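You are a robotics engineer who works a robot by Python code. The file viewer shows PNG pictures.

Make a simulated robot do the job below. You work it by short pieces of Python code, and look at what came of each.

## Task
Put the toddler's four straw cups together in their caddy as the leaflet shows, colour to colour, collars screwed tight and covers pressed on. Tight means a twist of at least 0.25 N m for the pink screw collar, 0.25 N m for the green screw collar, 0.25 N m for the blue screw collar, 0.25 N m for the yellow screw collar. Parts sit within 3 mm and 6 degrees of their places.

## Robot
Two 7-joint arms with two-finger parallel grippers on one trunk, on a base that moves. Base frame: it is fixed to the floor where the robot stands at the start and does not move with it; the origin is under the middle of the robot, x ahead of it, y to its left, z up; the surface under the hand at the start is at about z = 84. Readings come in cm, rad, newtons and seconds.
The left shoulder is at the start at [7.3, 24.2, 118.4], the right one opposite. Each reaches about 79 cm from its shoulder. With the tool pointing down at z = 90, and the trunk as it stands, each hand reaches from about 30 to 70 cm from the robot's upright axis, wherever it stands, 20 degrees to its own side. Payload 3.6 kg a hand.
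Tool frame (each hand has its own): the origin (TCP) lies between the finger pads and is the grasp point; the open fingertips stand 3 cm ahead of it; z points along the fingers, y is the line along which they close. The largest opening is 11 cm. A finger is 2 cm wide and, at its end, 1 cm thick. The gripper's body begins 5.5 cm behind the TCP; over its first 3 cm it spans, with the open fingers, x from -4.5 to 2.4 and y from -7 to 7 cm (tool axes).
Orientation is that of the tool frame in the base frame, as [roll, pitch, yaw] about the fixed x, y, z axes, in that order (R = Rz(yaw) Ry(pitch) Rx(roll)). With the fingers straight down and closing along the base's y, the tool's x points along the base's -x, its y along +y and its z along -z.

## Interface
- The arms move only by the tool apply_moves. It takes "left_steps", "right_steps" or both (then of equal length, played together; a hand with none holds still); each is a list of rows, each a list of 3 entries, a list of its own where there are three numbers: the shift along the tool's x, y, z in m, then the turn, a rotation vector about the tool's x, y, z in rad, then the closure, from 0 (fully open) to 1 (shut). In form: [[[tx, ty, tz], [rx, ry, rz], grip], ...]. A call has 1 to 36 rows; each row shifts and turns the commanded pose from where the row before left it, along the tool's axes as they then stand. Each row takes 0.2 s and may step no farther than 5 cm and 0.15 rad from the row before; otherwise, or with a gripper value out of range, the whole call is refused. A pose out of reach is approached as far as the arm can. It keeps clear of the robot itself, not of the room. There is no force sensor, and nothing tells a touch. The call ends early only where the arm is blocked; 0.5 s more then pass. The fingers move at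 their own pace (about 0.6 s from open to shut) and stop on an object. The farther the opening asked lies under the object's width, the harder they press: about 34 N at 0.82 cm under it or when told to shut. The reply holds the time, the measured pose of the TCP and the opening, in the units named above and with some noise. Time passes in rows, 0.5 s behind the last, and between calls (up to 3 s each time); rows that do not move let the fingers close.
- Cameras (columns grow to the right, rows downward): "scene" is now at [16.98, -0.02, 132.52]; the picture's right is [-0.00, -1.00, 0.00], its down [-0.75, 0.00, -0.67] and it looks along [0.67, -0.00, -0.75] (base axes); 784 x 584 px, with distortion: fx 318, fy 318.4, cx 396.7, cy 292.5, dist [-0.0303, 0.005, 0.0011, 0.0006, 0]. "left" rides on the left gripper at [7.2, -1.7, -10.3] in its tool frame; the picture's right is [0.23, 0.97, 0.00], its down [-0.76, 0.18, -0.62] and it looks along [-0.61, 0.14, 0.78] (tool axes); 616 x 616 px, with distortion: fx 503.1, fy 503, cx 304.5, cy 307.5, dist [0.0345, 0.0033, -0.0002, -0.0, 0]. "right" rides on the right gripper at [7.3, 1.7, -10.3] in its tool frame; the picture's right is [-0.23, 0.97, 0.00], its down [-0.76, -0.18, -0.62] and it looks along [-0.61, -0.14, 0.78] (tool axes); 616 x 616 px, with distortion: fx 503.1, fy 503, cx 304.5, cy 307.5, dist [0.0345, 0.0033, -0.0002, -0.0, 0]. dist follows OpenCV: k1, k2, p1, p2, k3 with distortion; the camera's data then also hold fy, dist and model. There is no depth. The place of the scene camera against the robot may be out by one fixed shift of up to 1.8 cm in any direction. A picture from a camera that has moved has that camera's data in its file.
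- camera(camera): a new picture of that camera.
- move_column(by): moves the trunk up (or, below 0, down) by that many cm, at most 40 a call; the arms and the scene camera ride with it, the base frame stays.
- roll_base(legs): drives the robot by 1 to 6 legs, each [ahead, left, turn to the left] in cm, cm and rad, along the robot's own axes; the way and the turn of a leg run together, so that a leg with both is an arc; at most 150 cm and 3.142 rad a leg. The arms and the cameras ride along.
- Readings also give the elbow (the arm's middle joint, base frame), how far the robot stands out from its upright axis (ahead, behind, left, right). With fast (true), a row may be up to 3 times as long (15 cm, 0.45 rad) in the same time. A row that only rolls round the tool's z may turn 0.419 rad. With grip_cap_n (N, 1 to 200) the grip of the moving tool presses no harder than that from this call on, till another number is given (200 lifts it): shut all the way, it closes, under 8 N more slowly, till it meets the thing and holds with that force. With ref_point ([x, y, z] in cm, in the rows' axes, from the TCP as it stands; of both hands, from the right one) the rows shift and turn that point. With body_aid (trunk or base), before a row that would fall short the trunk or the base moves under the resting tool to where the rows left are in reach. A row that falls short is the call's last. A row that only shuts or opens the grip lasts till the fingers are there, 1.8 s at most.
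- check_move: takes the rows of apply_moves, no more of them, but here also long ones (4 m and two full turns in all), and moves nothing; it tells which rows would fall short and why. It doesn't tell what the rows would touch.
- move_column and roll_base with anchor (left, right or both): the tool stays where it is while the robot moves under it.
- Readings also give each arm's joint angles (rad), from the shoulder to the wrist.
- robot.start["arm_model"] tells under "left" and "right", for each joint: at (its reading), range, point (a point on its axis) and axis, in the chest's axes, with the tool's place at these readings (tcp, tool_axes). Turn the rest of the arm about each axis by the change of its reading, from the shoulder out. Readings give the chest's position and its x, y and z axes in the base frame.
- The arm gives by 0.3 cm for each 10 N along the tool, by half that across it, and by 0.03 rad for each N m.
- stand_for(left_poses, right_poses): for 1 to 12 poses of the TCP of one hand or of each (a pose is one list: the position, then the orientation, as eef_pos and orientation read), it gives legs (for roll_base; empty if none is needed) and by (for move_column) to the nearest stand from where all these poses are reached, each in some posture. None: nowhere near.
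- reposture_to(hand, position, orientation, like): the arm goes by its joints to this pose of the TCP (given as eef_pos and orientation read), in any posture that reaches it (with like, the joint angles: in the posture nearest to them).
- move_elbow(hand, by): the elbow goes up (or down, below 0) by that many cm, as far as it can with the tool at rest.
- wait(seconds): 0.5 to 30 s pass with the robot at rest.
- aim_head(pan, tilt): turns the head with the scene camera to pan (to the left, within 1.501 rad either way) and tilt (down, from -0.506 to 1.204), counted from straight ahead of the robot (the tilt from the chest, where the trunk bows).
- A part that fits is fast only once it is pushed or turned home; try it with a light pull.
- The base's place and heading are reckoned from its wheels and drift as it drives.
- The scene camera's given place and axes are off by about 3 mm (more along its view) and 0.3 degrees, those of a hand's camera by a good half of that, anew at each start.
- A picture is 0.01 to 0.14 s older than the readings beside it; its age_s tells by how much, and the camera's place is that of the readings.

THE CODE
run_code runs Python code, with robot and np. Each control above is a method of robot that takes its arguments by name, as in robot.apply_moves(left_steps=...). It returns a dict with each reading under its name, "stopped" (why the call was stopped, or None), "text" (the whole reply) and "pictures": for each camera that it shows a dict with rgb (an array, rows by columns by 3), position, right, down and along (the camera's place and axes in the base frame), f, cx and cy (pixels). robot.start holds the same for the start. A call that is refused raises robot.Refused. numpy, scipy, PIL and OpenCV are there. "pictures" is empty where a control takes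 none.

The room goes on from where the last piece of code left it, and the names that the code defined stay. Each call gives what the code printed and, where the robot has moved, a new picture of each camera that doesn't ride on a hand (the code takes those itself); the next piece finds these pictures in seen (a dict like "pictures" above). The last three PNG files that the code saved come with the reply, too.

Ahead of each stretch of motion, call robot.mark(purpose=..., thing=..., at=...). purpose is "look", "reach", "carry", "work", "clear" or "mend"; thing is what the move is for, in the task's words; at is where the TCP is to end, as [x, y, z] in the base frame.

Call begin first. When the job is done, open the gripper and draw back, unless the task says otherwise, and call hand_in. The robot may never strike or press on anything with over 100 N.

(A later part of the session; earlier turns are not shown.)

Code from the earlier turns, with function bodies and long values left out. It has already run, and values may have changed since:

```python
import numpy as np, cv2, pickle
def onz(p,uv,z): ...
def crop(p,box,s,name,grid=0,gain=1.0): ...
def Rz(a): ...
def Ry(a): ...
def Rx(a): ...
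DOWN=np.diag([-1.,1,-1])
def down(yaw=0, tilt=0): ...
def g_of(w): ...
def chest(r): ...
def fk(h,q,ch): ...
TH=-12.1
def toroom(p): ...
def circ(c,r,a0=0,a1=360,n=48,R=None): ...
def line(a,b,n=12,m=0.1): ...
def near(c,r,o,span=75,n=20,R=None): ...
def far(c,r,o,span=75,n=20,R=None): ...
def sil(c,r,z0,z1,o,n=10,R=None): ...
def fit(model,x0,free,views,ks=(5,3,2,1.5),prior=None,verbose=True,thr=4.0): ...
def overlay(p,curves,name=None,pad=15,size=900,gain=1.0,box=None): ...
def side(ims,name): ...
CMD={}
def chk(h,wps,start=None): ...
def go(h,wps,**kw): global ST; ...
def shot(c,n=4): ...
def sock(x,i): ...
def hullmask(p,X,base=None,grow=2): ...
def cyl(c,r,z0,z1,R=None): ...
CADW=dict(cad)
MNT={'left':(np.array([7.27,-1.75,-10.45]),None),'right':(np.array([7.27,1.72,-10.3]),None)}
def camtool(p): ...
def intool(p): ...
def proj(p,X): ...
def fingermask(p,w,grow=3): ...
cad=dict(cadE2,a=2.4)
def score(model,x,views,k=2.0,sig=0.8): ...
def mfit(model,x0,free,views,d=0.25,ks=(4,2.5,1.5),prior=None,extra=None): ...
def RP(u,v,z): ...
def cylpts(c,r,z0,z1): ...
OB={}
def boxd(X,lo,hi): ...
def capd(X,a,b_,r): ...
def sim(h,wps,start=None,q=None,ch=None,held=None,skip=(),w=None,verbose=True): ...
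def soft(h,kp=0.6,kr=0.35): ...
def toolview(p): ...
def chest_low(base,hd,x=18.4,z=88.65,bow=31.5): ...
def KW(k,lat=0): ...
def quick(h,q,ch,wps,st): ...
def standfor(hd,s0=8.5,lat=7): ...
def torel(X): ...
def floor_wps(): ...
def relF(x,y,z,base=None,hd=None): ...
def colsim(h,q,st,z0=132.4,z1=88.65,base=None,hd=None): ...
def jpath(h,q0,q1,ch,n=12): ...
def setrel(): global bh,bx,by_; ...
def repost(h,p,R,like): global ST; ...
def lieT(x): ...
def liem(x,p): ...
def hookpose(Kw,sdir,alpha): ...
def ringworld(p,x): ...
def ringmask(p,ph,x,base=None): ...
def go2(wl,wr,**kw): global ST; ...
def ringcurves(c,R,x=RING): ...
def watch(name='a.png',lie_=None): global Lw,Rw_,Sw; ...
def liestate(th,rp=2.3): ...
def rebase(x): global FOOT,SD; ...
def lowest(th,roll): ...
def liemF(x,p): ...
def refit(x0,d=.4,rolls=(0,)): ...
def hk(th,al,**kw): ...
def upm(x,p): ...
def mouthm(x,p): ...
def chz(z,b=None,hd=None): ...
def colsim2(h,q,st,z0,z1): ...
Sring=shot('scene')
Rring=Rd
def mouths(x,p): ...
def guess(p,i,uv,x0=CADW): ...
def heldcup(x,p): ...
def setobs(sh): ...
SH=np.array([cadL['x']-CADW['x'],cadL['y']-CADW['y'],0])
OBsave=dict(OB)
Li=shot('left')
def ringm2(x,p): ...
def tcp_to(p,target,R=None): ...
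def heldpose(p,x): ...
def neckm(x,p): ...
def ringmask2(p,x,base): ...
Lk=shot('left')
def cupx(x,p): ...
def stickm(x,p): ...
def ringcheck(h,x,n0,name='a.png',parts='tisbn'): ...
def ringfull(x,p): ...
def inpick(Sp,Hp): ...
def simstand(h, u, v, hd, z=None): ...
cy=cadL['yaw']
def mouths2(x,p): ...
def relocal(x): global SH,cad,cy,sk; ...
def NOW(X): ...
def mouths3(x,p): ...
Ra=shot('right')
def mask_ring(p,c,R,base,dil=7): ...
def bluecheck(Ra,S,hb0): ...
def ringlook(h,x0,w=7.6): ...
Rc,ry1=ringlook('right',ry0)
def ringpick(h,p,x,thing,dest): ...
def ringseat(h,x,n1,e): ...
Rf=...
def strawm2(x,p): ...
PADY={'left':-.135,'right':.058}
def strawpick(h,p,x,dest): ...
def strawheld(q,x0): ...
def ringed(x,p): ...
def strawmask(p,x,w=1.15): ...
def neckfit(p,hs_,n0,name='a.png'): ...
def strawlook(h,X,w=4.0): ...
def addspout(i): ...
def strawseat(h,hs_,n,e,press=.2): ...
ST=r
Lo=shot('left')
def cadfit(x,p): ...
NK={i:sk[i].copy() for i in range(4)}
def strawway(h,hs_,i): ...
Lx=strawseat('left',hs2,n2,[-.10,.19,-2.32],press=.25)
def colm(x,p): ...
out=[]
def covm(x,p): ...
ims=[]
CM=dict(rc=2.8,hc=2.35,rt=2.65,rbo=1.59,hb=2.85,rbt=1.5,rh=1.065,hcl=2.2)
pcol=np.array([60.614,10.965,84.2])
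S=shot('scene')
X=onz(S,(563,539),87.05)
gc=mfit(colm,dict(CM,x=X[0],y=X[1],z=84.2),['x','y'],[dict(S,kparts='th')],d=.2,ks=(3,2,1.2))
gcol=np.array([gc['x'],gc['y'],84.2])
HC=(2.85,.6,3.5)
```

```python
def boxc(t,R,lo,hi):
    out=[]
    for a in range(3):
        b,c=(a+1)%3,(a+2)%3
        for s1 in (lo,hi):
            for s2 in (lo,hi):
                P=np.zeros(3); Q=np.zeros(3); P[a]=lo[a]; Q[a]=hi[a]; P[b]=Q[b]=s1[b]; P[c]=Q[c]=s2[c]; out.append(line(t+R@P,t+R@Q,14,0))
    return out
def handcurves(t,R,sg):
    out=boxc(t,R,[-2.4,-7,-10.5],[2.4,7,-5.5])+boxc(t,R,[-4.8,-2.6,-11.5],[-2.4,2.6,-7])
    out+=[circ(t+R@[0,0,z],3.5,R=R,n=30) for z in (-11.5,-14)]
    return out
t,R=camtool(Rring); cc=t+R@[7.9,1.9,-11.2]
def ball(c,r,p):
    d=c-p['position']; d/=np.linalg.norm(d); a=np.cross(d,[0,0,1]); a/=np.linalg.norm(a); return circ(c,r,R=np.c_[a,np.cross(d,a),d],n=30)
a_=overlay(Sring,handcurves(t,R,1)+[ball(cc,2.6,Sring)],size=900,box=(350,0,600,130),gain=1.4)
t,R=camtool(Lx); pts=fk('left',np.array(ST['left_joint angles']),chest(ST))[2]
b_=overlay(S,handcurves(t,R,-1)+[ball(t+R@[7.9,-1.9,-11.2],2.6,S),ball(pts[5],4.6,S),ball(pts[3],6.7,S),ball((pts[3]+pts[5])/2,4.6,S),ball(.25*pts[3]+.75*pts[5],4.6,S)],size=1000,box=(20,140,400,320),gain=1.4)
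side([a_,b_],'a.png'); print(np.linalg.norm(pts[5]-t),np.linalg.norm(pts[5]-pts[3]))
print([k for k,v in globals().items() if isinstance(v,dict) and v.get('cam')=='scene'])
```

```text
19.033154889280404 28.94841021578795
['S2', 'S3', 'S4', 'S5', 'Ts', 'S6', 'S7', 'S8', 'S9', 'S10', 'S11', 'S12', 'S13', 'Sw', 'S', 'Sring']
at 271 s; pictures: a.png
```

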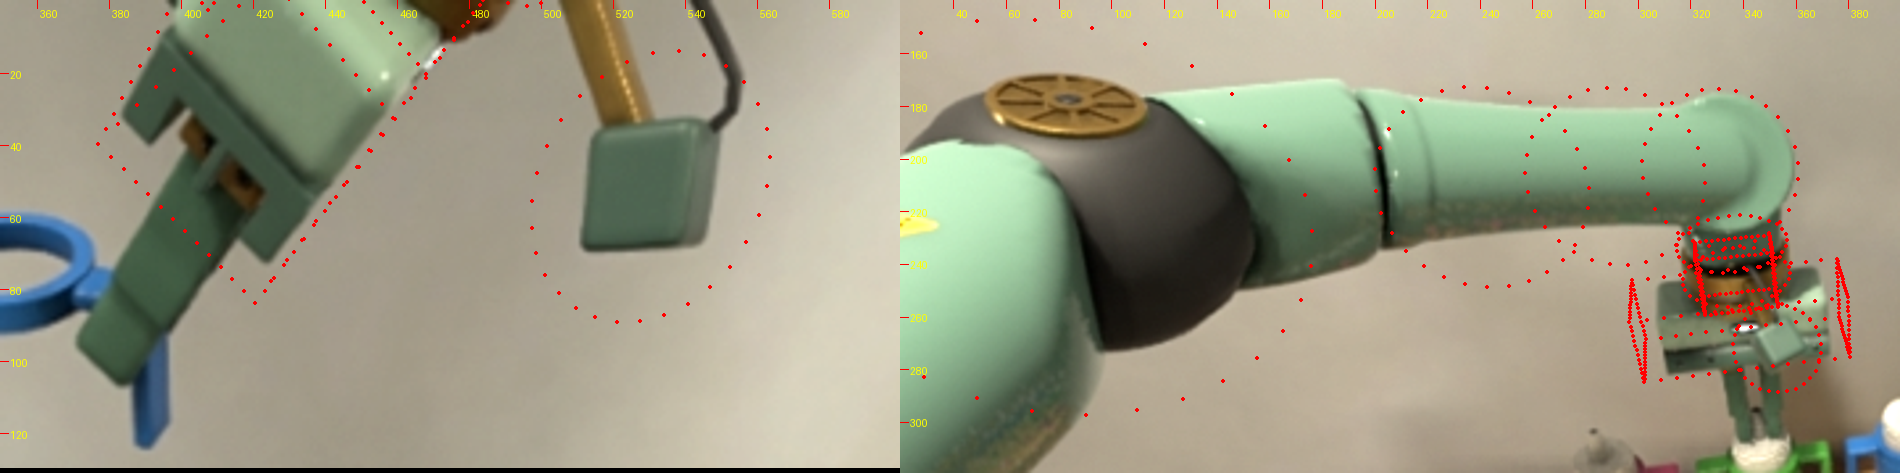

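```python
def clear(h,p,R,pts,w,held=None,skip=()):
    out={}; sg=-1 if h=='left' else 1; mid=pts[3]*.62+pts[5]*.38
    for n,X in OB.items():
        if n in skip: continue
        Xl=(X-p)@R; Xa=Xl.copy(); Xa[:,1]=np.abs(Xa[:,1])
        d=dict(upper=capd(X,pts[1],pts[3],5.5).min(),elbow=capd(X,pts[3],pts[3],5.8).min(),fore=min(capd(X,pts[3],mid,4.3).min(),capd(X,mid,pts[5],3.4).min()),wrist=min(capd(X,pts[5],pts[5],4.4).min(),capd(X,pts[5],pts[5]+R[:,2]*7,3.7).min()),
          body=min(boxd(Xl,[-2.4,-5.9,-11],[2.4,5.9,-5.5]).min(),boxd(Xl,[-4.9,-3,-12],[-2.4,3,-5.5]).min()),
          cam=min(capd(Xl,np.array([7.9,1.9*sg,-11.2]),np.array([3,1*sg,-14.5]),2.0).min(),capd(Xl,np.array([8.2,2*sg,-13.8]),np.array([3,1*sg,-17]),1.0).min()),
          fing=min(boxd(Xa,[-1,w/2,-5.5],[1,w/2+1,3]).min(),boxd(Xa,[-1.1,w/2,-5.5],[1.1,w/2+1.7,.7]).min()))
        if held is not None: d['held']=np.maximum(np.hypot(Xl[:,0],Xl[:,1])-held[0],np.maximum(Xl[:,2]-held[2],held[1]-Xl[:,2])).min()
        k=min(d,key=d.get); out[n]=(d[k],k)
    P_=np.array([pts[3],pts[5],p+R@[7.9,1.9*sg,-11.2]]+[p+R@[a,b_,-7] for a in (-2.4,2.4) for b_ in (-6,6)]); rr=np.array([6.,4.4,2.2,0,0,0,0]); uv=np.array([toroom(x-SH) for x in P_])
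    out['backwall']=((79.8-uv[:,0]-rr).min(),''); out['rightwall']=((uv[:,1]+43.6-rr).min(),'')
    return out
for i in range(4):
    for D,c_ in ((OBsave,CADW),(OB,cad)):
        s=sock(c_,i); Q=Rz(c_['yaw'])
        D['cup%d'%i]=np.vstack([cylpts(s,2.9,87,95.6),cylpts(s,2.25,95.6,97.8)]+[s*[1,1,0]+np.array([[x,y*sg,z] for x in (-.9,0,.9) for y in np.arange(3,5.4,.38) for z in (95.45,)]+[[x,5.3*sg,z] for x in (-.9,.9) for z in np.arange(90.5,95.4,.5)])@Q.T for sg in (-1,1)])
for yw in (-90,-70,-50,-35,40,60,75):
    print('pink, yaw',yw)
    sim('left',[dict(d=[0,0,4.2],skip=('spout2','cup2')),dict(p=pcol+[3,1,21],R=down(TH+yw),g=g_of(7.2),skip=()),dict(p=pcol+[1.2,0,14]),dict(p=pcol+[0,0,8.5]),dict(p=pcol+[0,0,3.5],skip=('pcol',))])
```

```text
pink, yaw -90
[67.  20.1] 104.8 err 0.0 lim 0.59 q6min 1.50 q [ 1.75  0.44 -1.96  1.12  2.28 -1.56  1.49] elb [49. 42.] 131 
[59.7 25. ] 105.2 err 0.0 lim 0.60 q6min 1.56 q [ 1.68  0.74 -1.76  1.64  2.1  -1.69  0.21] elb [48. 51.] 129 spout2:fing=1.3 cup2:fing=4.1 spout3:fing=5.6
[58.1 23.7] 98.2 err 0.0 lim 0.79 q6min 1.55 q [ 1.54  0.69 -1.78  1.62  1.93 -1.55  0.21] elb [49. 50.] 125 cup2:fing=2.3 cup3:fing=3.5 spout2:fing=3.9
[57.  23.4] 92.7 err 0.0 lim 0.77 q6min 1.44 q [ 1.42  0.66 -1.8   1.58  1.8  -1.44  0.19] elb [48. 49.] 122 cup2:fing=1.9 pcol:fing=2.9 spout2:body=3.3
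[57.  23.4] 87.7 err 0.0 lim 0.76 q6min 1.35 q [ 1.32  0.61 -1.8   1.47  1.71 -1.35  0.13] elb [48. 48.] 119 leaf:fore=0.6 cup2:body=1.5 cup3:body=3.2
pink, yaw -70
[67.  20.1] 104.8 err 0.0 lim 0.59 q6min 1.50 q [ 1.75  0.44 -1.96  1.12  2.28 -1.56  1.49] elb [49. 42.] 131 
[59.7 25. ] 105.2 err 0.0 lim 0.60 q6min 1.56 q [ 1.72  0.74 -1.81  1.64  2.11 -1.64  0.54] elb [48. 51.] 130 spout2:fing=1.3 cup2:fing=4.1 spout3:fing=4.9
[58.1 23.7] 98.2 err 0.0 lim 0.73 q6min 1.50 q [ 1.58  0.69 -1.84  1.62  1.94 -1.5   0.54] elb [49. 50.] 126 cup2:fing=3.1 cup3:fing=3.5 leaf:cam=3.8
[57.  23.4] 92.7 err 0.0 lim 0.71 q6min 1.40 q [ 1.46  0.65 -1.86  1.58  1.81 -1.4   0.53] elb [48. 49.] 123 cup2:body=2.8 pcol:fing=2.9 leaf:fing=3.3
[57.  23.4] 87.7 err 0.0 lim 0.70 q6min 1.30 q [ 1.36  0.6  -1.86  1.47  1.73 -1.3   0.47] elb [48. 47.] 120 leaf:fore=1.1 cup2:body=2.2 cup3:body=3.6
pink, yaw -50
[67.  20.1] 104.8 err 0.0 lim 0.59 q6min 1.50 q [ 1.75  0.44 -1.96  1.12  2.28 -1.56  1.49] elb [49. 42.] 131 
[59.7 25. ] 105.2 err 0.0 lim 0.61 q6min 1.56 q [ 1.76  0.73 -1.87  1.64  2.12 -1.6   0.86] elb [48. 51.] 131 spout2:fing=1.3 cup2:fing=4.1 spout3:fing=4.8
[58.1 23.7] 98.2 err 0.0 lim 0.67 q6min 1.46 q [ 1.62  0.68 -1.9   1.62  1.95 -1.46  0.88] elb [49. 49.] 127 leaf:cam=1.9 cup3:fing=3.6 cup2:fing=3.7
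[57.  23.4] 92.7 err 0.0 lim 0.65 q6min 1.35 q [ 1.5   0.64 -1.92  1.58  1.83 -1.35  0.87] elb [49. 48.] 124 leaf:cam=2.1 cup2:body=2.8 pcol:fing=2.8
[57.  23.4] 87.7 err 0.0 lim 0.64 q6min 1.26 q [ 1.4   0.59 -1.92  1.47  1.75 -1.26  0.81] elb [48. 47.] 121 leaf:fore=1.6 cup2:body=2.1 cup3:body=3.1
pink, yaw -35
[67.  20.1] 104.8 err 0.0 lim 0.59 q6min 1.50 q [ 1.75  0.44 -1.96  1.12  2.28 -1.56  1.49] elb [49. 42.] 131 
[59.7 25. ] 105.2 err 0.0 lim 0.61 q6min 1.55 q [ 1.79  0.72 -1.92  1.64  2.13 -1.56  1.11] elb [48. 51.] 131 spout2:fing=1.3 cup2:fing=4.1 spout3:fing=4.7
[58.1 23.7] 98.2 err 0.0 lim 0.62 q6min 1.42 q [ 1.65  0.67 -1.94  1.62  1.96 -1.42  1.13] elb [49. 49.] 128 leaf:cam=0.9 cup3:fing=3.9 spout3:fing=4.7
[57.  23.4] 92.7 err 0.0 lim 0.60 q6min 1.32 q [ 1.53  0.63 -1.96  1.58  1.84 -1.32  1.12] elb [49. 48.] 125 leaf:cam=1.0 pcol:fing=2.8 cup2:body=3.2
[57.  23.4] 87.7 err 0.0 lim 0.60 q6min 1.23 q [ 1.43  0.58 -1.97  1.47  1.76 -1.23  1.07] elb [48. 47.] 122 leaf:fore=2.0 cup2:body=2.6 cup3:body=3.6
pink, yaw 40
[67.  20.1] 104.8 err 0.0 lim 0.59 q6min 1.50 q [ 1.75  0.44 -1.96  1.12  2.28 -1.56  1.49] elb [49. 42.] 131 
[59.7 25. ] 105.2 err 0.0 lim 0.40 q6min 1.38 q [ 1.95  0.66 -2.16  1.64  2.2  -1.38  2.32] elb [48. 49.] 135 spout2:fing=1.3 cup2:fing=4.1
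[58.1 23.7] 98.2 err 0.0 lim 0.38 q6min 1.23 q [ 1.81  0.6  -2.18  1.62  2.04 -1.23  2.36] elb [49. 47.] 131 cup2:fing=2.4 spout2:fing=3.6 leaf:cam=3.6
[57.  23.4] 92.7 err 0.0 lim 0.36 q6min 1.13 q [ 1.69  0.56 -2.21  1.58  1.92 -1.13  2.37] elb [49. 46.] 128 cup2:fing=2.2 pcol:fing=2.9 spout2:body=3.4
[57.  23.4] 87.7 err 0.0 lim 0.36 q6min 1.05 q [ 1.57  0.51 -2.21  1.47  1.85 -1.05  2.33] elb [49. 45.] 125 cup2:body=1.6 leaf:fore=3.2 spout2:body=3.9
pink, yaw 60
[67.  20.1] 104.8 err 0.0 lim 0.59 q6min 1.50 q [ 1.75  0.44 -1.96  1.12  2.28 -1.56  1.49] elb [49. 42.] 131 
[59.7 25. ] 105.2 err 0.0 lim 0.33 q6min 1.32 q [ 1.99  0.63 -2.23  1.64  2.22 -1.32  2.64] elb [48. 49.] 136 spout2:fing=1.3 cup2:fing=4.1 leaf:body=5.4
[58.1 23.7] 98.2 err 0.0 lim 0.31 q6min 1.17 q [ 1.85  0.57 -2.26  1.62  2.07 -1.17  2.68] elb [49. 47.] 132 cup2:fing=2.1 spout2:fing=3.5 leaf:body=4.2
[57.  23.4] 92.7 err 0.0 lim 0.29 q6min 1.07 q [ 1.73  0.53 -2.28  1.58  1.95 -1.07  2.7 ] elb [49. 45.] 129 cup2:fing=1.8 pcol:fing=2.9 spout2:body=3.6
[57.  23.4] 87.7 err 0.0 lim 0.29 q6min 0.99 q [ 1.61  0.49 -2.28  1.47  1.88 -0.99  2.66] elb [49. 44.] 126 cup2:body=1.8 leaf:fore=3.4 cup3:body=4.0
pink, yaw 75
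[67.  20.1] 104.8 err 0.0 lim 0.59 q6min 1.50 q [ 1.75  0.44 -1.96  1.12  2.28 -1.56  1.49] elb [49. 42.] 131 
[59.7 25. ] 105.2 err 0.0 lim 0.13 q6min 1.28 q [ 2.03  0.61 -2.29  1.64  2.25 -1.28  2.87] elb [48. 48.] 137 spout2:fing=1.3 cup2:fing=4.1 leaf:body=5.4
[58.1 23.7] 98.2 err 0.0 lim 0.09 q6min 1.13 q [ 1.88  0.55 -2.31  1.62  2.09 -1.13  2.92] elb [49. 46.] 133 cup2:fing=2.1 spout2:fing=3.4 cup3:fing=4.1
[57.  23.4] 92.7 err 0.0 lim 0.06 q6min 1.02 q [ 1.76  0.51 -2.33  1.58  1.97 -1.02  2.94] elb [49. 45.] 130 cup2:fing=1.8 pcol:fing=2.9 spout2:body=3.7
[57.  23.4] 87.7 err 0.0 lim 0.07 q6min 0.94 q [ 1.64  0.46 -2.34  1.47  1.91 -0.94  2.91] elb [49. 43.] 126 cup2:body=1.9 cup3:body=3.5 leaf:fore=3.5
at 271 s; pictures: none, as the robot has not moved
```

```python
Rc0=down(TH+66)
w1=[dict(g=g_of(3.0),g0=g_of(3.0),d=[0,0,.3],n=2),dict(d=[0,0,4.4],n=2)]
w2=[dict(p=pcol+[3,0,21.5],R=down(TH+45),g=g_of(6.0)),dict(p=pcol+[.6,0,14],R=Rc0,g=g_of(7.2)),dict(p=pcol+[0,0,8.5],n=3)]
sim('left',w1+w2,skip=('spout2',)); r=chk('left',w1+w2+[dict(p=pcol+[0,0,3.5])])
def collook(h,X,w=7.2):
    p=shot(h); p['mask']=fingermask(p,w); p['kparts']='bthos'; x=mfit(colm,dict(CM,x=X[0],y=X[1],z=84.2),['x','y','z'],[p],d=.2,ks=(6,3,1.5))
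    t,Rt=camtool(p); print('in tool',Rt.T@(np.array([x['x'],x['y'],x['z']])-t)); overlay(p,colm(x,p),'b.png',size=900,box=(100,20,520,340),gain=1.2); return p,x
if 'every row' in r['text']:
    robot.mark(purpose="clear",thing="straw",at=[float(v) for v in CMD['left'][0]+[0,0,4.7]]); go('left',w1); Ly=shot('left')
    robot.mark(purpose="reach",thing="pink screw collar",at=[float(v) for v in pcol+[0,0,3.5]]); go('left',w2); soft('left')
    Lz,kp=collook('left',pcol); crop(Ly,(170,40,440,300),2.6,'a.png',20,1.1)
    sim('left',[dict(p=pcol+[0,0,3.5],skip=('pcol',))])
```

```text
[67.  20.1] 100.9 err 0.0 lim 0.60 q6min 1.48 q [ 1.68  0.42 -1.97  1.08  2.22 -1.48  1.45] elb [50. 42.] 128 cup2:fing=0.1 cup3:fing=4.7 cup1:fing=5.1
[67.  20.1] 105.3 err 0.0 lim 0.58 q6min 1.51 q [ 1.76  0.44 -1.96  1.12  2.28 -1.57  1.49] elb [49. 42.] 131 cup2:fing=1.6 cup3:fing=5.6 cup1:fing=6.0
[59.9 24.1] 105.7 err 0.0 lim 0.39 q6min 1.37 q [ 1.96  0.62 -2.17  1.61  2.23 -1.37  2.4 ] elb [48. 48.] 135 cup2:fing=4.6
[57.6 23.6] 98.2 err 0.0 lim 0.20 q6min 1.15 q [ 1.86  0.56 -2.28  1.64  2.06 -1.15  2.8 ] elb [49. 46.] 133 cup2:fing=2.6 leaf:body=3.6 cup3:fing=5.4
[57.  23.4] 92.7 err 0.0 lim 0.20 q6min 1.05 q [ 1.74  0.52 -2.29  1.58  1.96 -1.05  2.8 ] elb [49. 45.] 129 cup2:fing=2.2 pcol:fing=2.9 leaf:body=4.1
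18 rows: every row is in reach
t 272.5 stopped None chest [11.97, 18.88, 128.61]
  left [69.81, 5.58, 105.39] dev [0.073 0.008 0.055] [ 0.003  0.001 -0.008] w 2.96 q [1.759, 0.449, -1.951, 1.126, 2.281, -1.58, 1.494] elb [49. 42.] 130.9
t 275.3 stopped None chest [11.96, 18.86, 128.61]
  left [60.74, 10.84, 92.84] dev [ 0.126 -0.125  0.14 ] [ 0.005  0.005 -0.003] w 7.2 q [1.735, 0.527, -2.279, 1.574, 1.96, -1.068, 2.794] elb [50. 45.] 129.34
x=60.729(±0.01) y=10.910(±0.01) z=83.995(±0.03) | n=96 med=0.49 in=0.91
in tool [-0.096  0.021  8.69 ]
[57.  23.4] 87.7 err 0.0 lim 0.20 q6min 0.99 q [ 1.62  0.48 -2.29  1.48  1.89 -0.99  2.77] elb [50. 44.] 126 cup2:body=1.9 leaf:fore=3.5 spout2:body=4.1
at 275 s; pictures: scene, b.png, a.png
```

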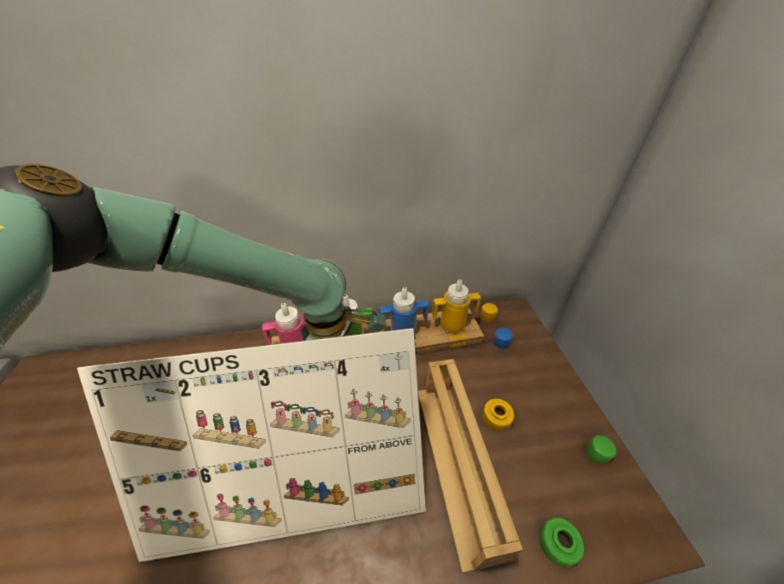

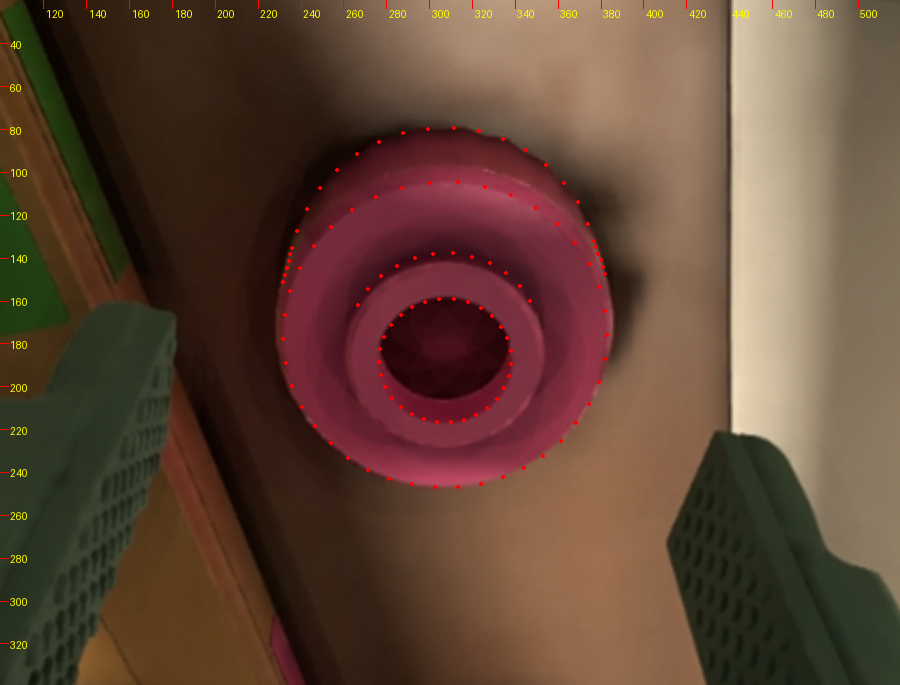

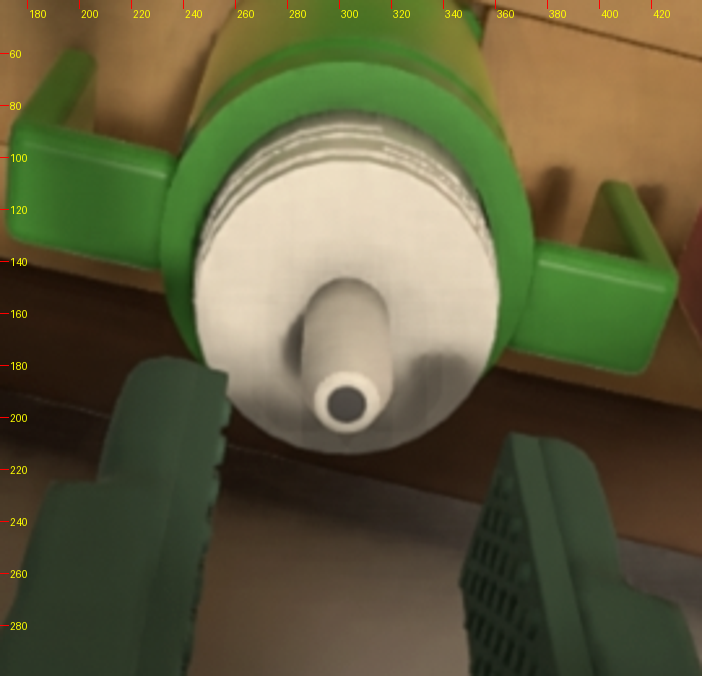

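```python
Lz['kparts']='bthus'; kq=fit(colm,dict(kp,z=84.15,rbt=1.57),['x','y','rc','rt','rh','rbt','hb'],[Lz],ks=(3,2,1.5),prior=dict(hb=.05))
CM.update(rt=2.64,rh=1.055,rbt=float(kq['rbt']))
def colheld(q,x0,free=('x','y','z','rx','ry'),parts='bthu',w=5.5):
    T=intool(q); T['mask']=fingermask(q,w); T['kparts']=parts
    return mfit(colm,x0,list(free),[T],d=.05,ks=(4,2,1.5),prior={k:1. for k in free if k in('rx','ry')}),T
def colpick(h,p,x,thing,dest,z=84.17):
    t,Rt=camtool(p); c=np.array([x['x'],x['y'],z]); yaw=np.degrees(np.arctan2(-Rt[1,0],-Rt[0,0])); a_=tcp_to(p,c+[0,0,3.5]-Rt[:,1]*PADY[h],down(yaw))
    go(h,[dict(a_,n=3,g=g_of(6.6))]); go(h,[dict(g=1,g0=1,n=1)],grip_cap_n=11)
    robot.mark(purpose="carry",thing=thing,at=[float(v) for v in dest])
    go(h,[dict(d=[0,0,2.0],n=2)])
    q=shot(h); hk_,T=colheld(q,dict(CM,x=0,y=PADY[h],z=-3.5,rx=0,ry=0))
    overlay(T,colm(hk_,T),'a.png',size=900,box=(160,90,450,380),gain=1.4); return q,hk_
La,hk1=colpick('left',Lz,kq,"pink screw collar",NK[3]+[0,0,2.2])
```

```text
x=60.708(±0.00) y=10.843(±0.00) rc=2.789(±0.01) rt=2.619(±0.00) rh=1.057(±0.01) rbt=1.585(±0.00) hb=2.756(±0.02) | n=121 med=0.22 in=0.84
t 276.5 stopped None chest [11.93, 18.89, 128.61]
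  left [60.5, 11.13, 87.76] dev [-0.053  0.112 -0.01 ] [ 0.003 -0.002 -0.003] w 6.57 q [1.616, 0.49, -2.286, 1.489, 1.866, -0.986, 2.786] elb [50. 44.] 125.75
t 277.8 stopped None chest [11.94, 18.88, 128.61]
  left [60.55, 11.12, 87.76] dev [-0.003  0.102 -0.01 ] [ 0.004 -0.    -0.002] w 5.53 q [1.614, 0.49, -2.285, 1.485, 1.869, -0.988, 2.782] elb [50. 44.] 125.75
t 278.6 stopped None chest [11.94, 18.88, 128.61]
  left [60.53, 11.03, 89.72] dev [-0.023  0.012 -0.05 ] [ 0.003 -0.002 -0.003] w 5.53 q [1.665, 0.51, -2.281, 1.536, 1.89, -1.019, 2.803] elb [50. 45.] 126.8
x=0.122(±0.02) y=-0.105(±0.01) z=-3.681(±0.02) rx=0.344(±0.27) ry=-1.047(±0.19) | n=81 med=0.38 in=0.85
at 279 s; pictures: scene, a.png
```

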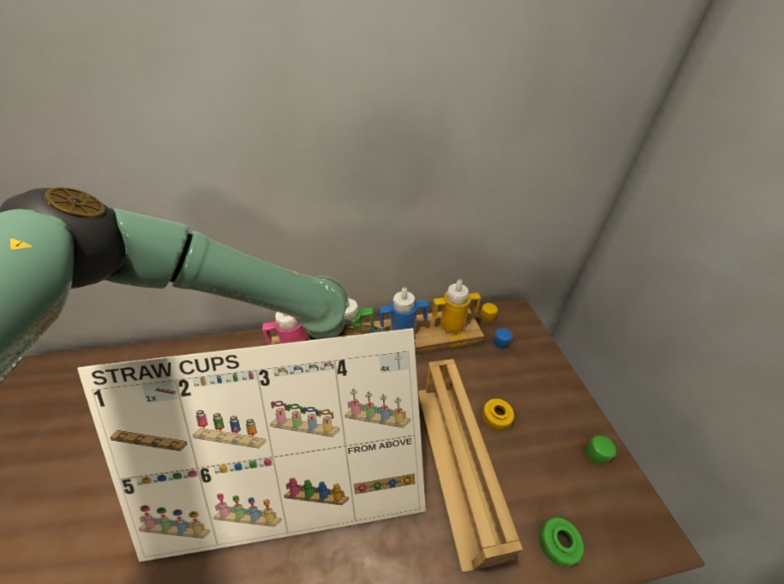

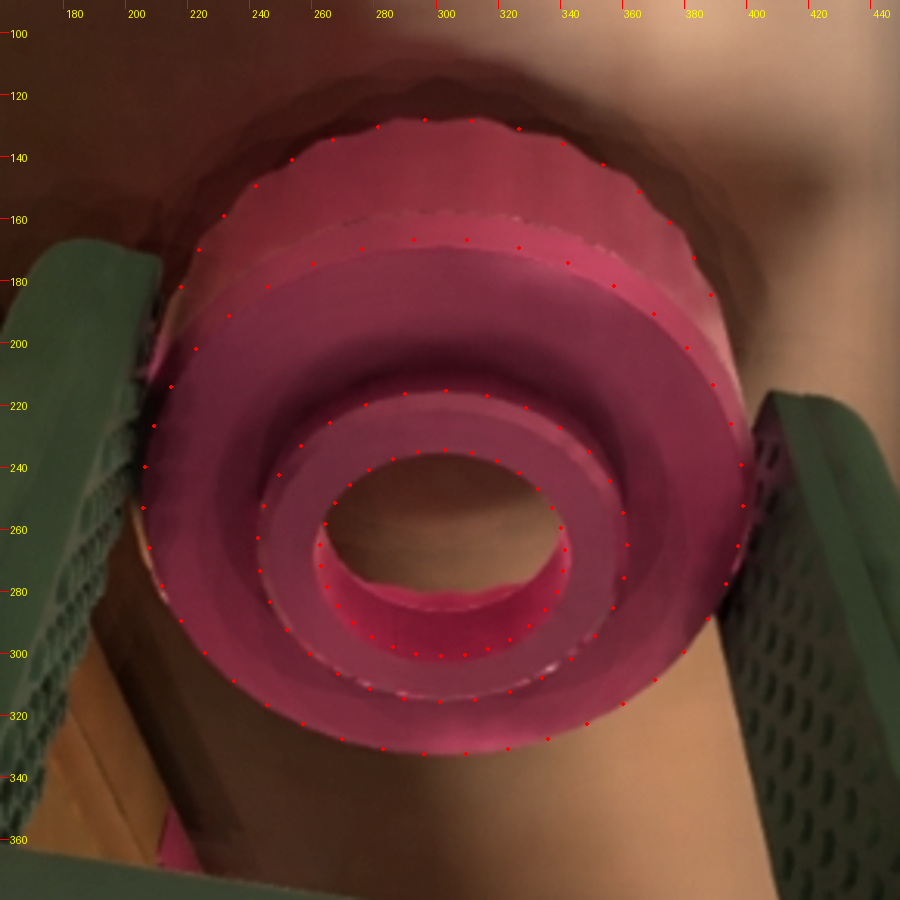

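```python
def colm(x,p):
    o=p['position']; R=Rx(x.get('rx',0))@Ry(x.get('ry',0)); c=np.array([x['x'],x['y'],x['z']]); Z=lambda h:c+R@[0,0,h]; parts=p.get('kparts','bthos'); out=[]
    if 'b' in parts: out+=[near(Z(0),x['rc'],o,65,24,R)]
    if 't' in parts: out+=[far(Z(x['hc']),x['rt'],o,65,20,R),near(Z(x['hc']),x['rt'],o,65,20,R)]
    if 'h' in parts: out+=[circ(Z(x['hb']),x['rh'],R=R,n=36)]
    if 'o' in parts: out+=[near(Z(x['hc']),x['rbo'],o,60,12,R)]
    if 's' in parts: out+=sil(c,x['rc'],.2,x['hcl']-.1,o,6,R=R)
    if 'i' in parts: out+=[far(Z(0),x['rin'],o,18,8,R)]
    if 'k' in parts: out+=[far(Z(x['hu']),x['rh'],o,35,10,R)]
    return out
T=intool(La); T['mask']=fingermask(La,5.5); T['kparts']='bthik'
kc=fit(colm,dict(CM,x=.05,y=-.12,z=-3.55,rx=0,ry=0,rin=2.35,hu=2.05),['x','y','rt','hc','rh','hb','rin','hu'],[T],ks=(5,3,2,1.5),prior=dict(hc=.05))
kd=fit(colm,kc,['x','y','z','hc','hb'],[dict(T,kparts='bth')],ks=(2,1.5))
overlay(T,colm(kc,T),'a.png',size=900,box=(190,110,410,340),gain=1.6)
Rs0=down(TH+80); pc=NK[3]+[0,0,.2]
wps=[dict(p=pcol+[.3,0,14]),dict(p=pcol+[3.5,2,21],R=Rs0),dict(p=pc+[0,0,3.55+3.7]),dict(p=pc+[0,0,3.55+1.2],n=2,held=None,skip=('pcol','spout3'))]
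sim('left',wps,held=HC,skip=('pcol',),w=5.5); chk('left',wps);
```

```text
x=0.053(±0.01) y=-0.127(±0.00) rt=2.619(±0.00) hc=2.330(±0.01) rh=1.087(±0.00) hb=2.828(±0.01) rin=2.319(±0.01) hu=2.047(±0.02) | n=107 med=0.17 in=0.96
x=0.053(±0.01) y=-0.128(±0.00) z=-3.546(±0.05) hc=2.327(±0.04) hb=2.825(±0.04) | n=88 med=0.21 in=0.94
[57.3 23.5] 98.2 err 0.0 lim 0.17 q6min 1.04 q [ 1.86  0.57 -2.26  1.67  2.04 -1.16  2.83] elb [49. 47.] 133 cup2:body=2.3 leaf:body=3.3 spout2:body=4.1
[60.  26.1] 105.2 err 0.0 lim 0.04 q6min 1.18 q [ 2.03  0.65 -2.28  1.65  2.23 -1.29  2.96] elb [48. 49.] 137 leaf:body=3.4 cup2:fing=3.6 cup3:held=3.9
[66.7 31.8] 105.0 err 0.0 lim 0.09 q6min 1.31 q [ 1.96  0.72 -2.25  1.4   2.3  -1.38  2.69] elb [48. 51.] 134 spout3:held=0.9 cup3:held=3.7 cup2:held=4.3
[66.7 31.8] 102.5 err 0.0 lim 0.31 q6min 1.32 q [ 1.9   0.71 -2.25  1.38  2.26 -1.32  2.67] elb [48. 51.] 133 cup3:fing=1.7 backwall:=5.7
10 rows: every row is in reach
at 279 s; pictures: scene, a.png
```

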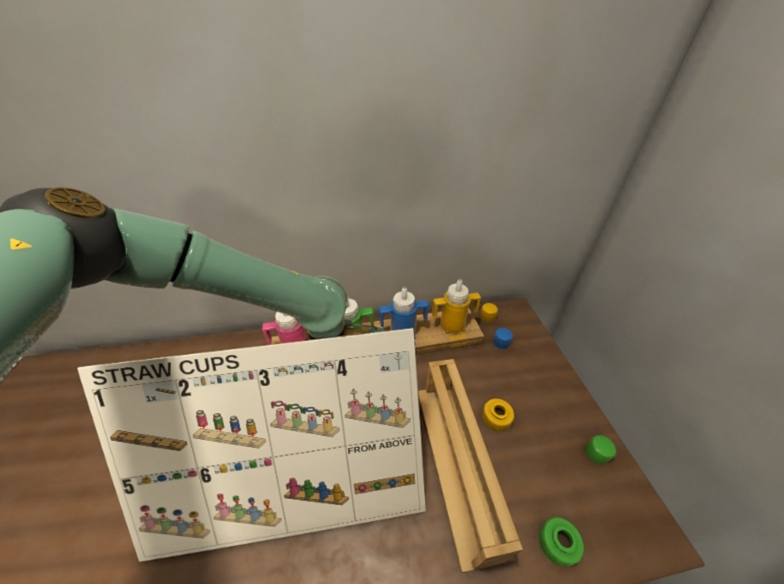

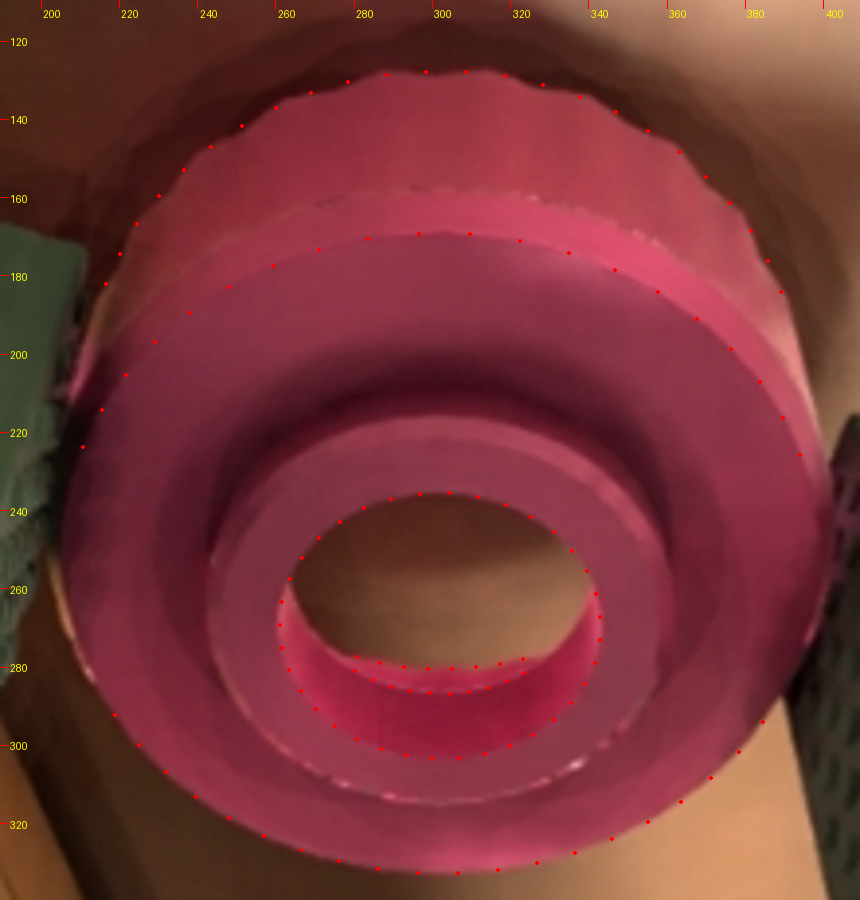

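```python
CM.update(rt=2.62,hc=2.33,rh=1.087,hb=2.83,rin=2.32,hu=2.05); hk1=dict(kc,**CM)
NK[3]=np.array([71.89,17.22,97.53]); NK[2]=np.array([69.72,5.42,97.53])
def colway(h,hk_,i,R,gap=.5):
    F=R@DOWN.T; return NK[i]+[0,0,.2+gap]-F@np.array([hk_['x'],hk_['y'],hk_['z']])
ps=colway('left',hk1,3,Rs0)
go('left',[dict(p=pcol+[.3,0,14]),dict(p=pcol+[3.5,2,21.3],R=down(TH+72)),dict(p=ps+[0,0,3.6],R=Rs0),dict(p=ps+[0,0,3.0],n=1),dict(p=ps,n=3)])
def colmask(p,x,w=5.5):
    t,R=camtool(p); F=R@DOWN.T; c=np.array([x['x'],x['y'],x['z']])
    return hullmask(p,t+np.vstack([cyl(c,2.82,0,2.3),cyl(c,1.6,2.3,2.85)])@F.T,fingermask(p,w),3)
def spoutm(x,p): return [circ([x['x'],x['y'],x['z']+.2+2.77],.25,n=16)]
def colalign(h,hk_,i,name='a.png'):
    p=shot(h); hk2,T=colheld(p,hk_,free=('x','y','z'),parts='bth'); t,R=camtool(p); F=R@DOWN.T; c=t+F@np.array([hk2['x'],hk2['y'],hk2['z']])
    N=NK[i]; p['mask']=colmask(p,hk2); Q=Rz(cy+90)
    for s in (-1,1): p['mask']=hullmask(p,N+np.array([[s*r,y,z] for r in (2.9,5.4) for y in (-1.1,1.1) for z in (-1.9,-6.9)])@Q.T,p['mask'],2)
    n0=dict(x=N[0],y=N[1],z=N[2]); p['cparts']='br'; n1=mfit(ringed,n0,['x','y'],[p],d=.15)
    q=dict(p); q.pop('mask'); s1=mfit(spoutm,n1,['x','y'],[q],d=.12,ks=(3,2,1.5))
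    def both(x,v): return spoutm(x,v) if 'mask' not in v else ringed(x,v)
    b1=fit(both,n1,['x','y','z'],[p,q],ks=(3,2,1.5))
    for nm,n in (('ring+body',n1),('spout',s1),('both',b1)): e=np.array([n['x'],n['y'],n['z']+.2])-c; print(f' {nm}: disc top - collar bottom',e,'tool',F.T@e)
    S_=shot('scene'); uv=proj(S_,N)[0]
    side([overlay(p,ringed(n1,p)+spoutm(s1,p),size=1000,box=(180,40,430,340),gain=1.3),overlay(S_,[circ(c,2.8),circ(N+[0,0,-1.95],2.9)],size=700,box=(int(uv[0])-30,int(uv[1])-35,int(uv[0])+30,int(uv[1])+25),gain=1.2)],name)
    return p,hk2,n1,s1,c
Lb,hk2,n1,s1,c=colalign('left',hk1,3)
```

```text
t 281.5 stopped None chest [11.96, 18.89, 128.61]
  left [71.73, 17.29, 101.76] dev [-0.022  0.071 -0.02 ] [-0.    -0.001 -0.006] w 5.53 q [1.88, 0.717, -2.232, 1.386, 2.234, -1.319, 2.679] elb [48. 51.] 132.47
x=0.044(±0.01) y=-0.126(±0.00) z=-3.543(±0.01) | n=92 med=0.20 in=0.93
x=72.010(±0.00) y=16.941(±0.01) | n=45 med=0.20 in=0.82
x=72.017(±0.01) y=16.982(±0.01) | n=16 med=0.05 in=1.00
x=72.007(±0.00) y=16.935(±0.01) z=97.605(±0.02) | n=60 med=0.13 in=0.85
 ring+body: disc top - collar bottom [ 0.198 -0.207 -0.5  ] tool [-0.117 -0.261 -0.501]
 spout: disc top - collar bottom [ 0.205 -0.166 -0.5  ] tool [-0.076 -0.252 -0.501]
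 both: disc top - collar bottom [ 0.195 -0.213 -0.426] tool [-0.123 -0.261 -0.426]
at 282 s; pictures: scene, a.png
```

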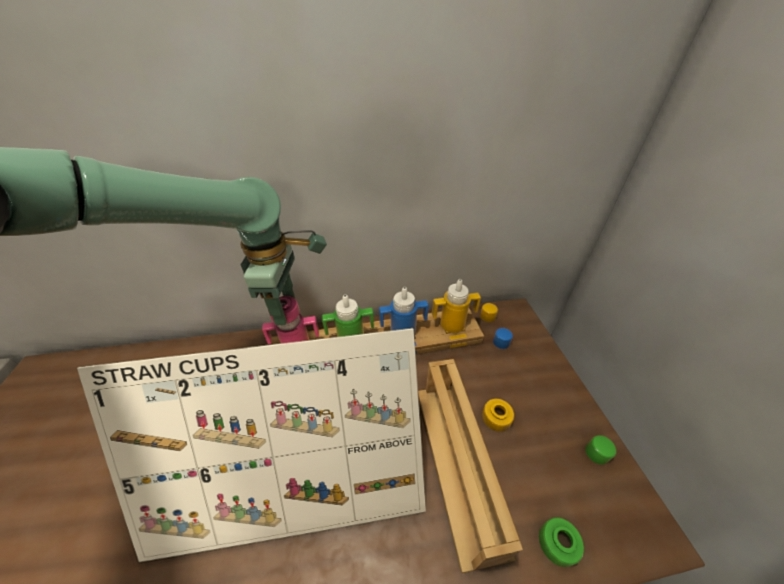

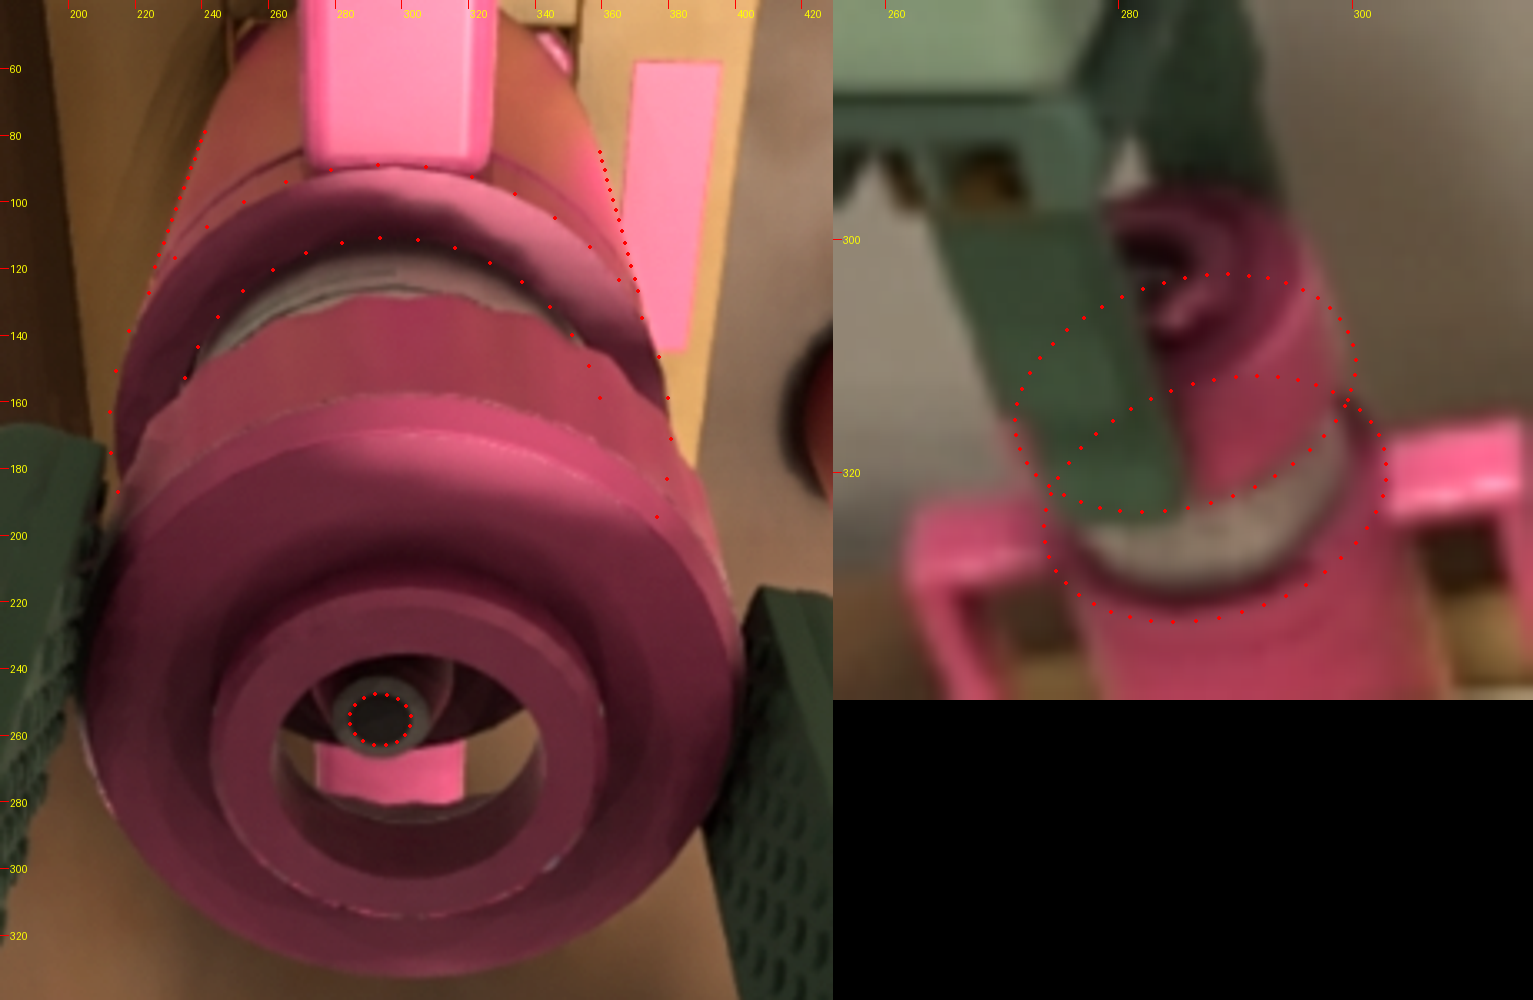

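```python
def tipc(w):
    out=[]
    for s in (-1,1):
        y=s*w/2; out+=[line([-1,y,3],[1,y,3],9,0),line([1,y,3],[1,y,-1],12,0),line([-1,y,3],[-1,y,-1],12,0),line([1,y,3],[1,y+s*1,3],4,0)]
    return out
ims=[]
for p_,w_ in ((Li,7.57),(Rf,7.51)):
    T=toolview(p_)
    for s in (-1,1):
        uv=proj(T,[0,s*w_/2,3])[0]; ims.append(overlay(T,tipc(w_),size=560,box=(int(uv[0])-45,int(uv[1])-50,int(uv[0])+45,int(uv[1])+70),gain=1.8))
side(ims,'a.png'); print(MNT)
```

```text
{'left': (array([  7.27,  -1.75, -10.45]), None), 'right': (array([  7.27,   1.72, -10.3 ]), None)}
at 282 s; pictures: a.png
```

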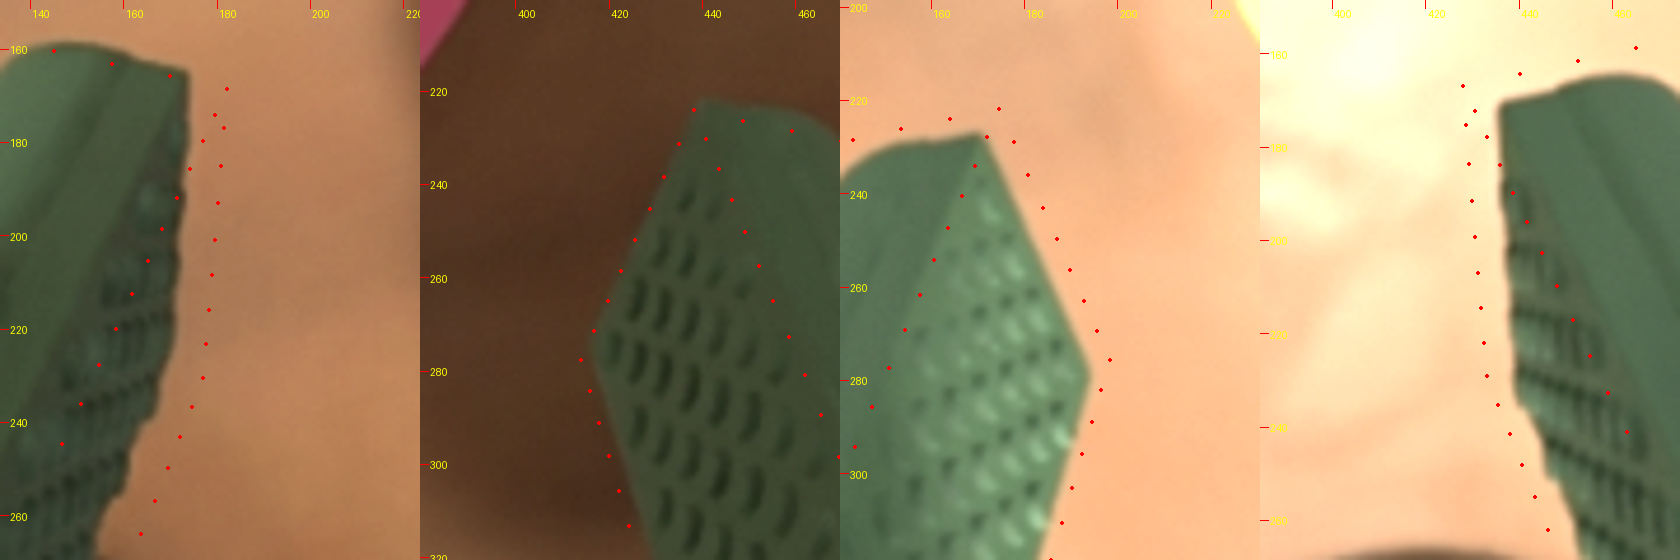

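```python
for p_,w_,uvs in ((Li,7.57,((174.3,164.7),(437.5,221.5),(415.5,274))),(Rf,7.51,((435.5,170.3),(170.7,226.5),(194.5,279.5)))):
    T=toolview(p_)
    for z in (2.8,3.0):
        P=np.array([onz(T,uv,z) for uv in uvs]); print(p_['cam'],z,np.round(P[:,:2],2).tolist(),'sep',round(abs(P[0,1]-P[1,1])-w_,2),'x centre',round((P[1,0]+P[2,0])/2,3),'y centre',round((P[0,1]+P[1,1])/2,3))
```

```text
left 2.8 [[1.16, -3.97], [1.17, 3.64], [-0.73, 3.7]] sep 0.05 x centre 0.22 y centre -0.163
left 3.0 [[1.06, -4.0], [1.08, 3.73], [-0.85, 3.78]] sep 0.16 x centre 0.112 y centre -0.139
right 2.8 [[0.95, 3.92], [0.97, -3.84], [-0.99, -3.85]] sep 0.25 x centre -0.01 y centre 0.037
right 3.0 [[0.86, 3.95], [0.88, -3.93], [-1.11, -3.93]] sep 0.37 x centre -0.119 y centre 0.012
at 282 s; pictures: none, as the robot has not moved
```

```python
go('left',[dict(d=[.2,-.18,-.25],n=1),dict(d=[0,0,-1.75],n=4)])
def coldepth(h,hk_,i,name='a.png',verbose=True):
    p=shot(h); hk2,T=colheld(p,hk_,free=('x','y','z'),parts='bt'); t,R=camtool(p); F=R@DOWN.T; c=t+F@np.array([hk2['x'],hk2['y'],hk2['z']])
    N=NK[i]; p['mask']=colmask(p,hk2); Q=Rz(cy+90)
    for s in (-1,1): p['mask']=hullmask(p,N+np.array([[s*r,y,z] for r in (2.9,5.4) for y in (-1.1,1.1) for z in (-1.9,-6.9)])@Q.T,p['mask'],2)
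    q=dict(p); q.pop('mask'); n0=dict(x=c[0],y=c[1],z=N[2])
    best=None
    for dz in (-.3,0,.3):
        s1=fit(spoutm,dict(n0,z=N[2]+dz),['x','y'],[q],ks=(5,3,2,1.5),verbose=False); sc=score(spoutm,s1,[q])
        if best is None or sc>best[0]: best=(sc,s1)
    # the spout's top lies on a ray; take the point of that ray nearest to the collar's axis
    X=np.array([best[1]['x'],best[1]['y'],best[1]['z']+2.97]); o=p['position']; d=X-o; s=((c-o)[:2]@d[:2])/(d[:2]@d[:2]); X=o+s*d
    print(f' collar bottom is {X[2]-2.77-c[2]:.2f} below the disc top (if coaxial); sideways {(F.T@(X-c))[1]:.2f}; by world height {N[2]+.2-c[2]:.2f}')
    S_=shot('scene'); uv=proj(S_,N)[0]
    side([overlay(p,spoutm(best[1],p),size=900,box=(140,40,470,370),gain=1.3),crop(S_,(int(uv[0])-35,int(uv[1])-35,int(uv[0])+35,int(uv[1])+25),11,None,5,1.2)],name)
    return p,hk2
Lc,hk3=coldepth('left',hk2,3)
```

```text
t 282.9 stopped None chest [11.8, 18.84, 128.67]
  left [71.88, 17.0, 100.07] dev [-0.072 -0.039  0.29 ] [-0.    -0.003 -0.006] w 5.53 q [1.831, 0.7, -2.225, 1.349, 2.211, -1.286, 2.658] elb [48. 51.] 131.47
x=0.037(±0.01) y=-0.130(±0.01) z=-3.533(±0.01) | n=55 med=0.27 in=0.85
 collar bottom is 1.32 below the disc top (if coaxial); sideways -0.05; by world height 1.30
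at 283 s; pictures: scene, a.png
```

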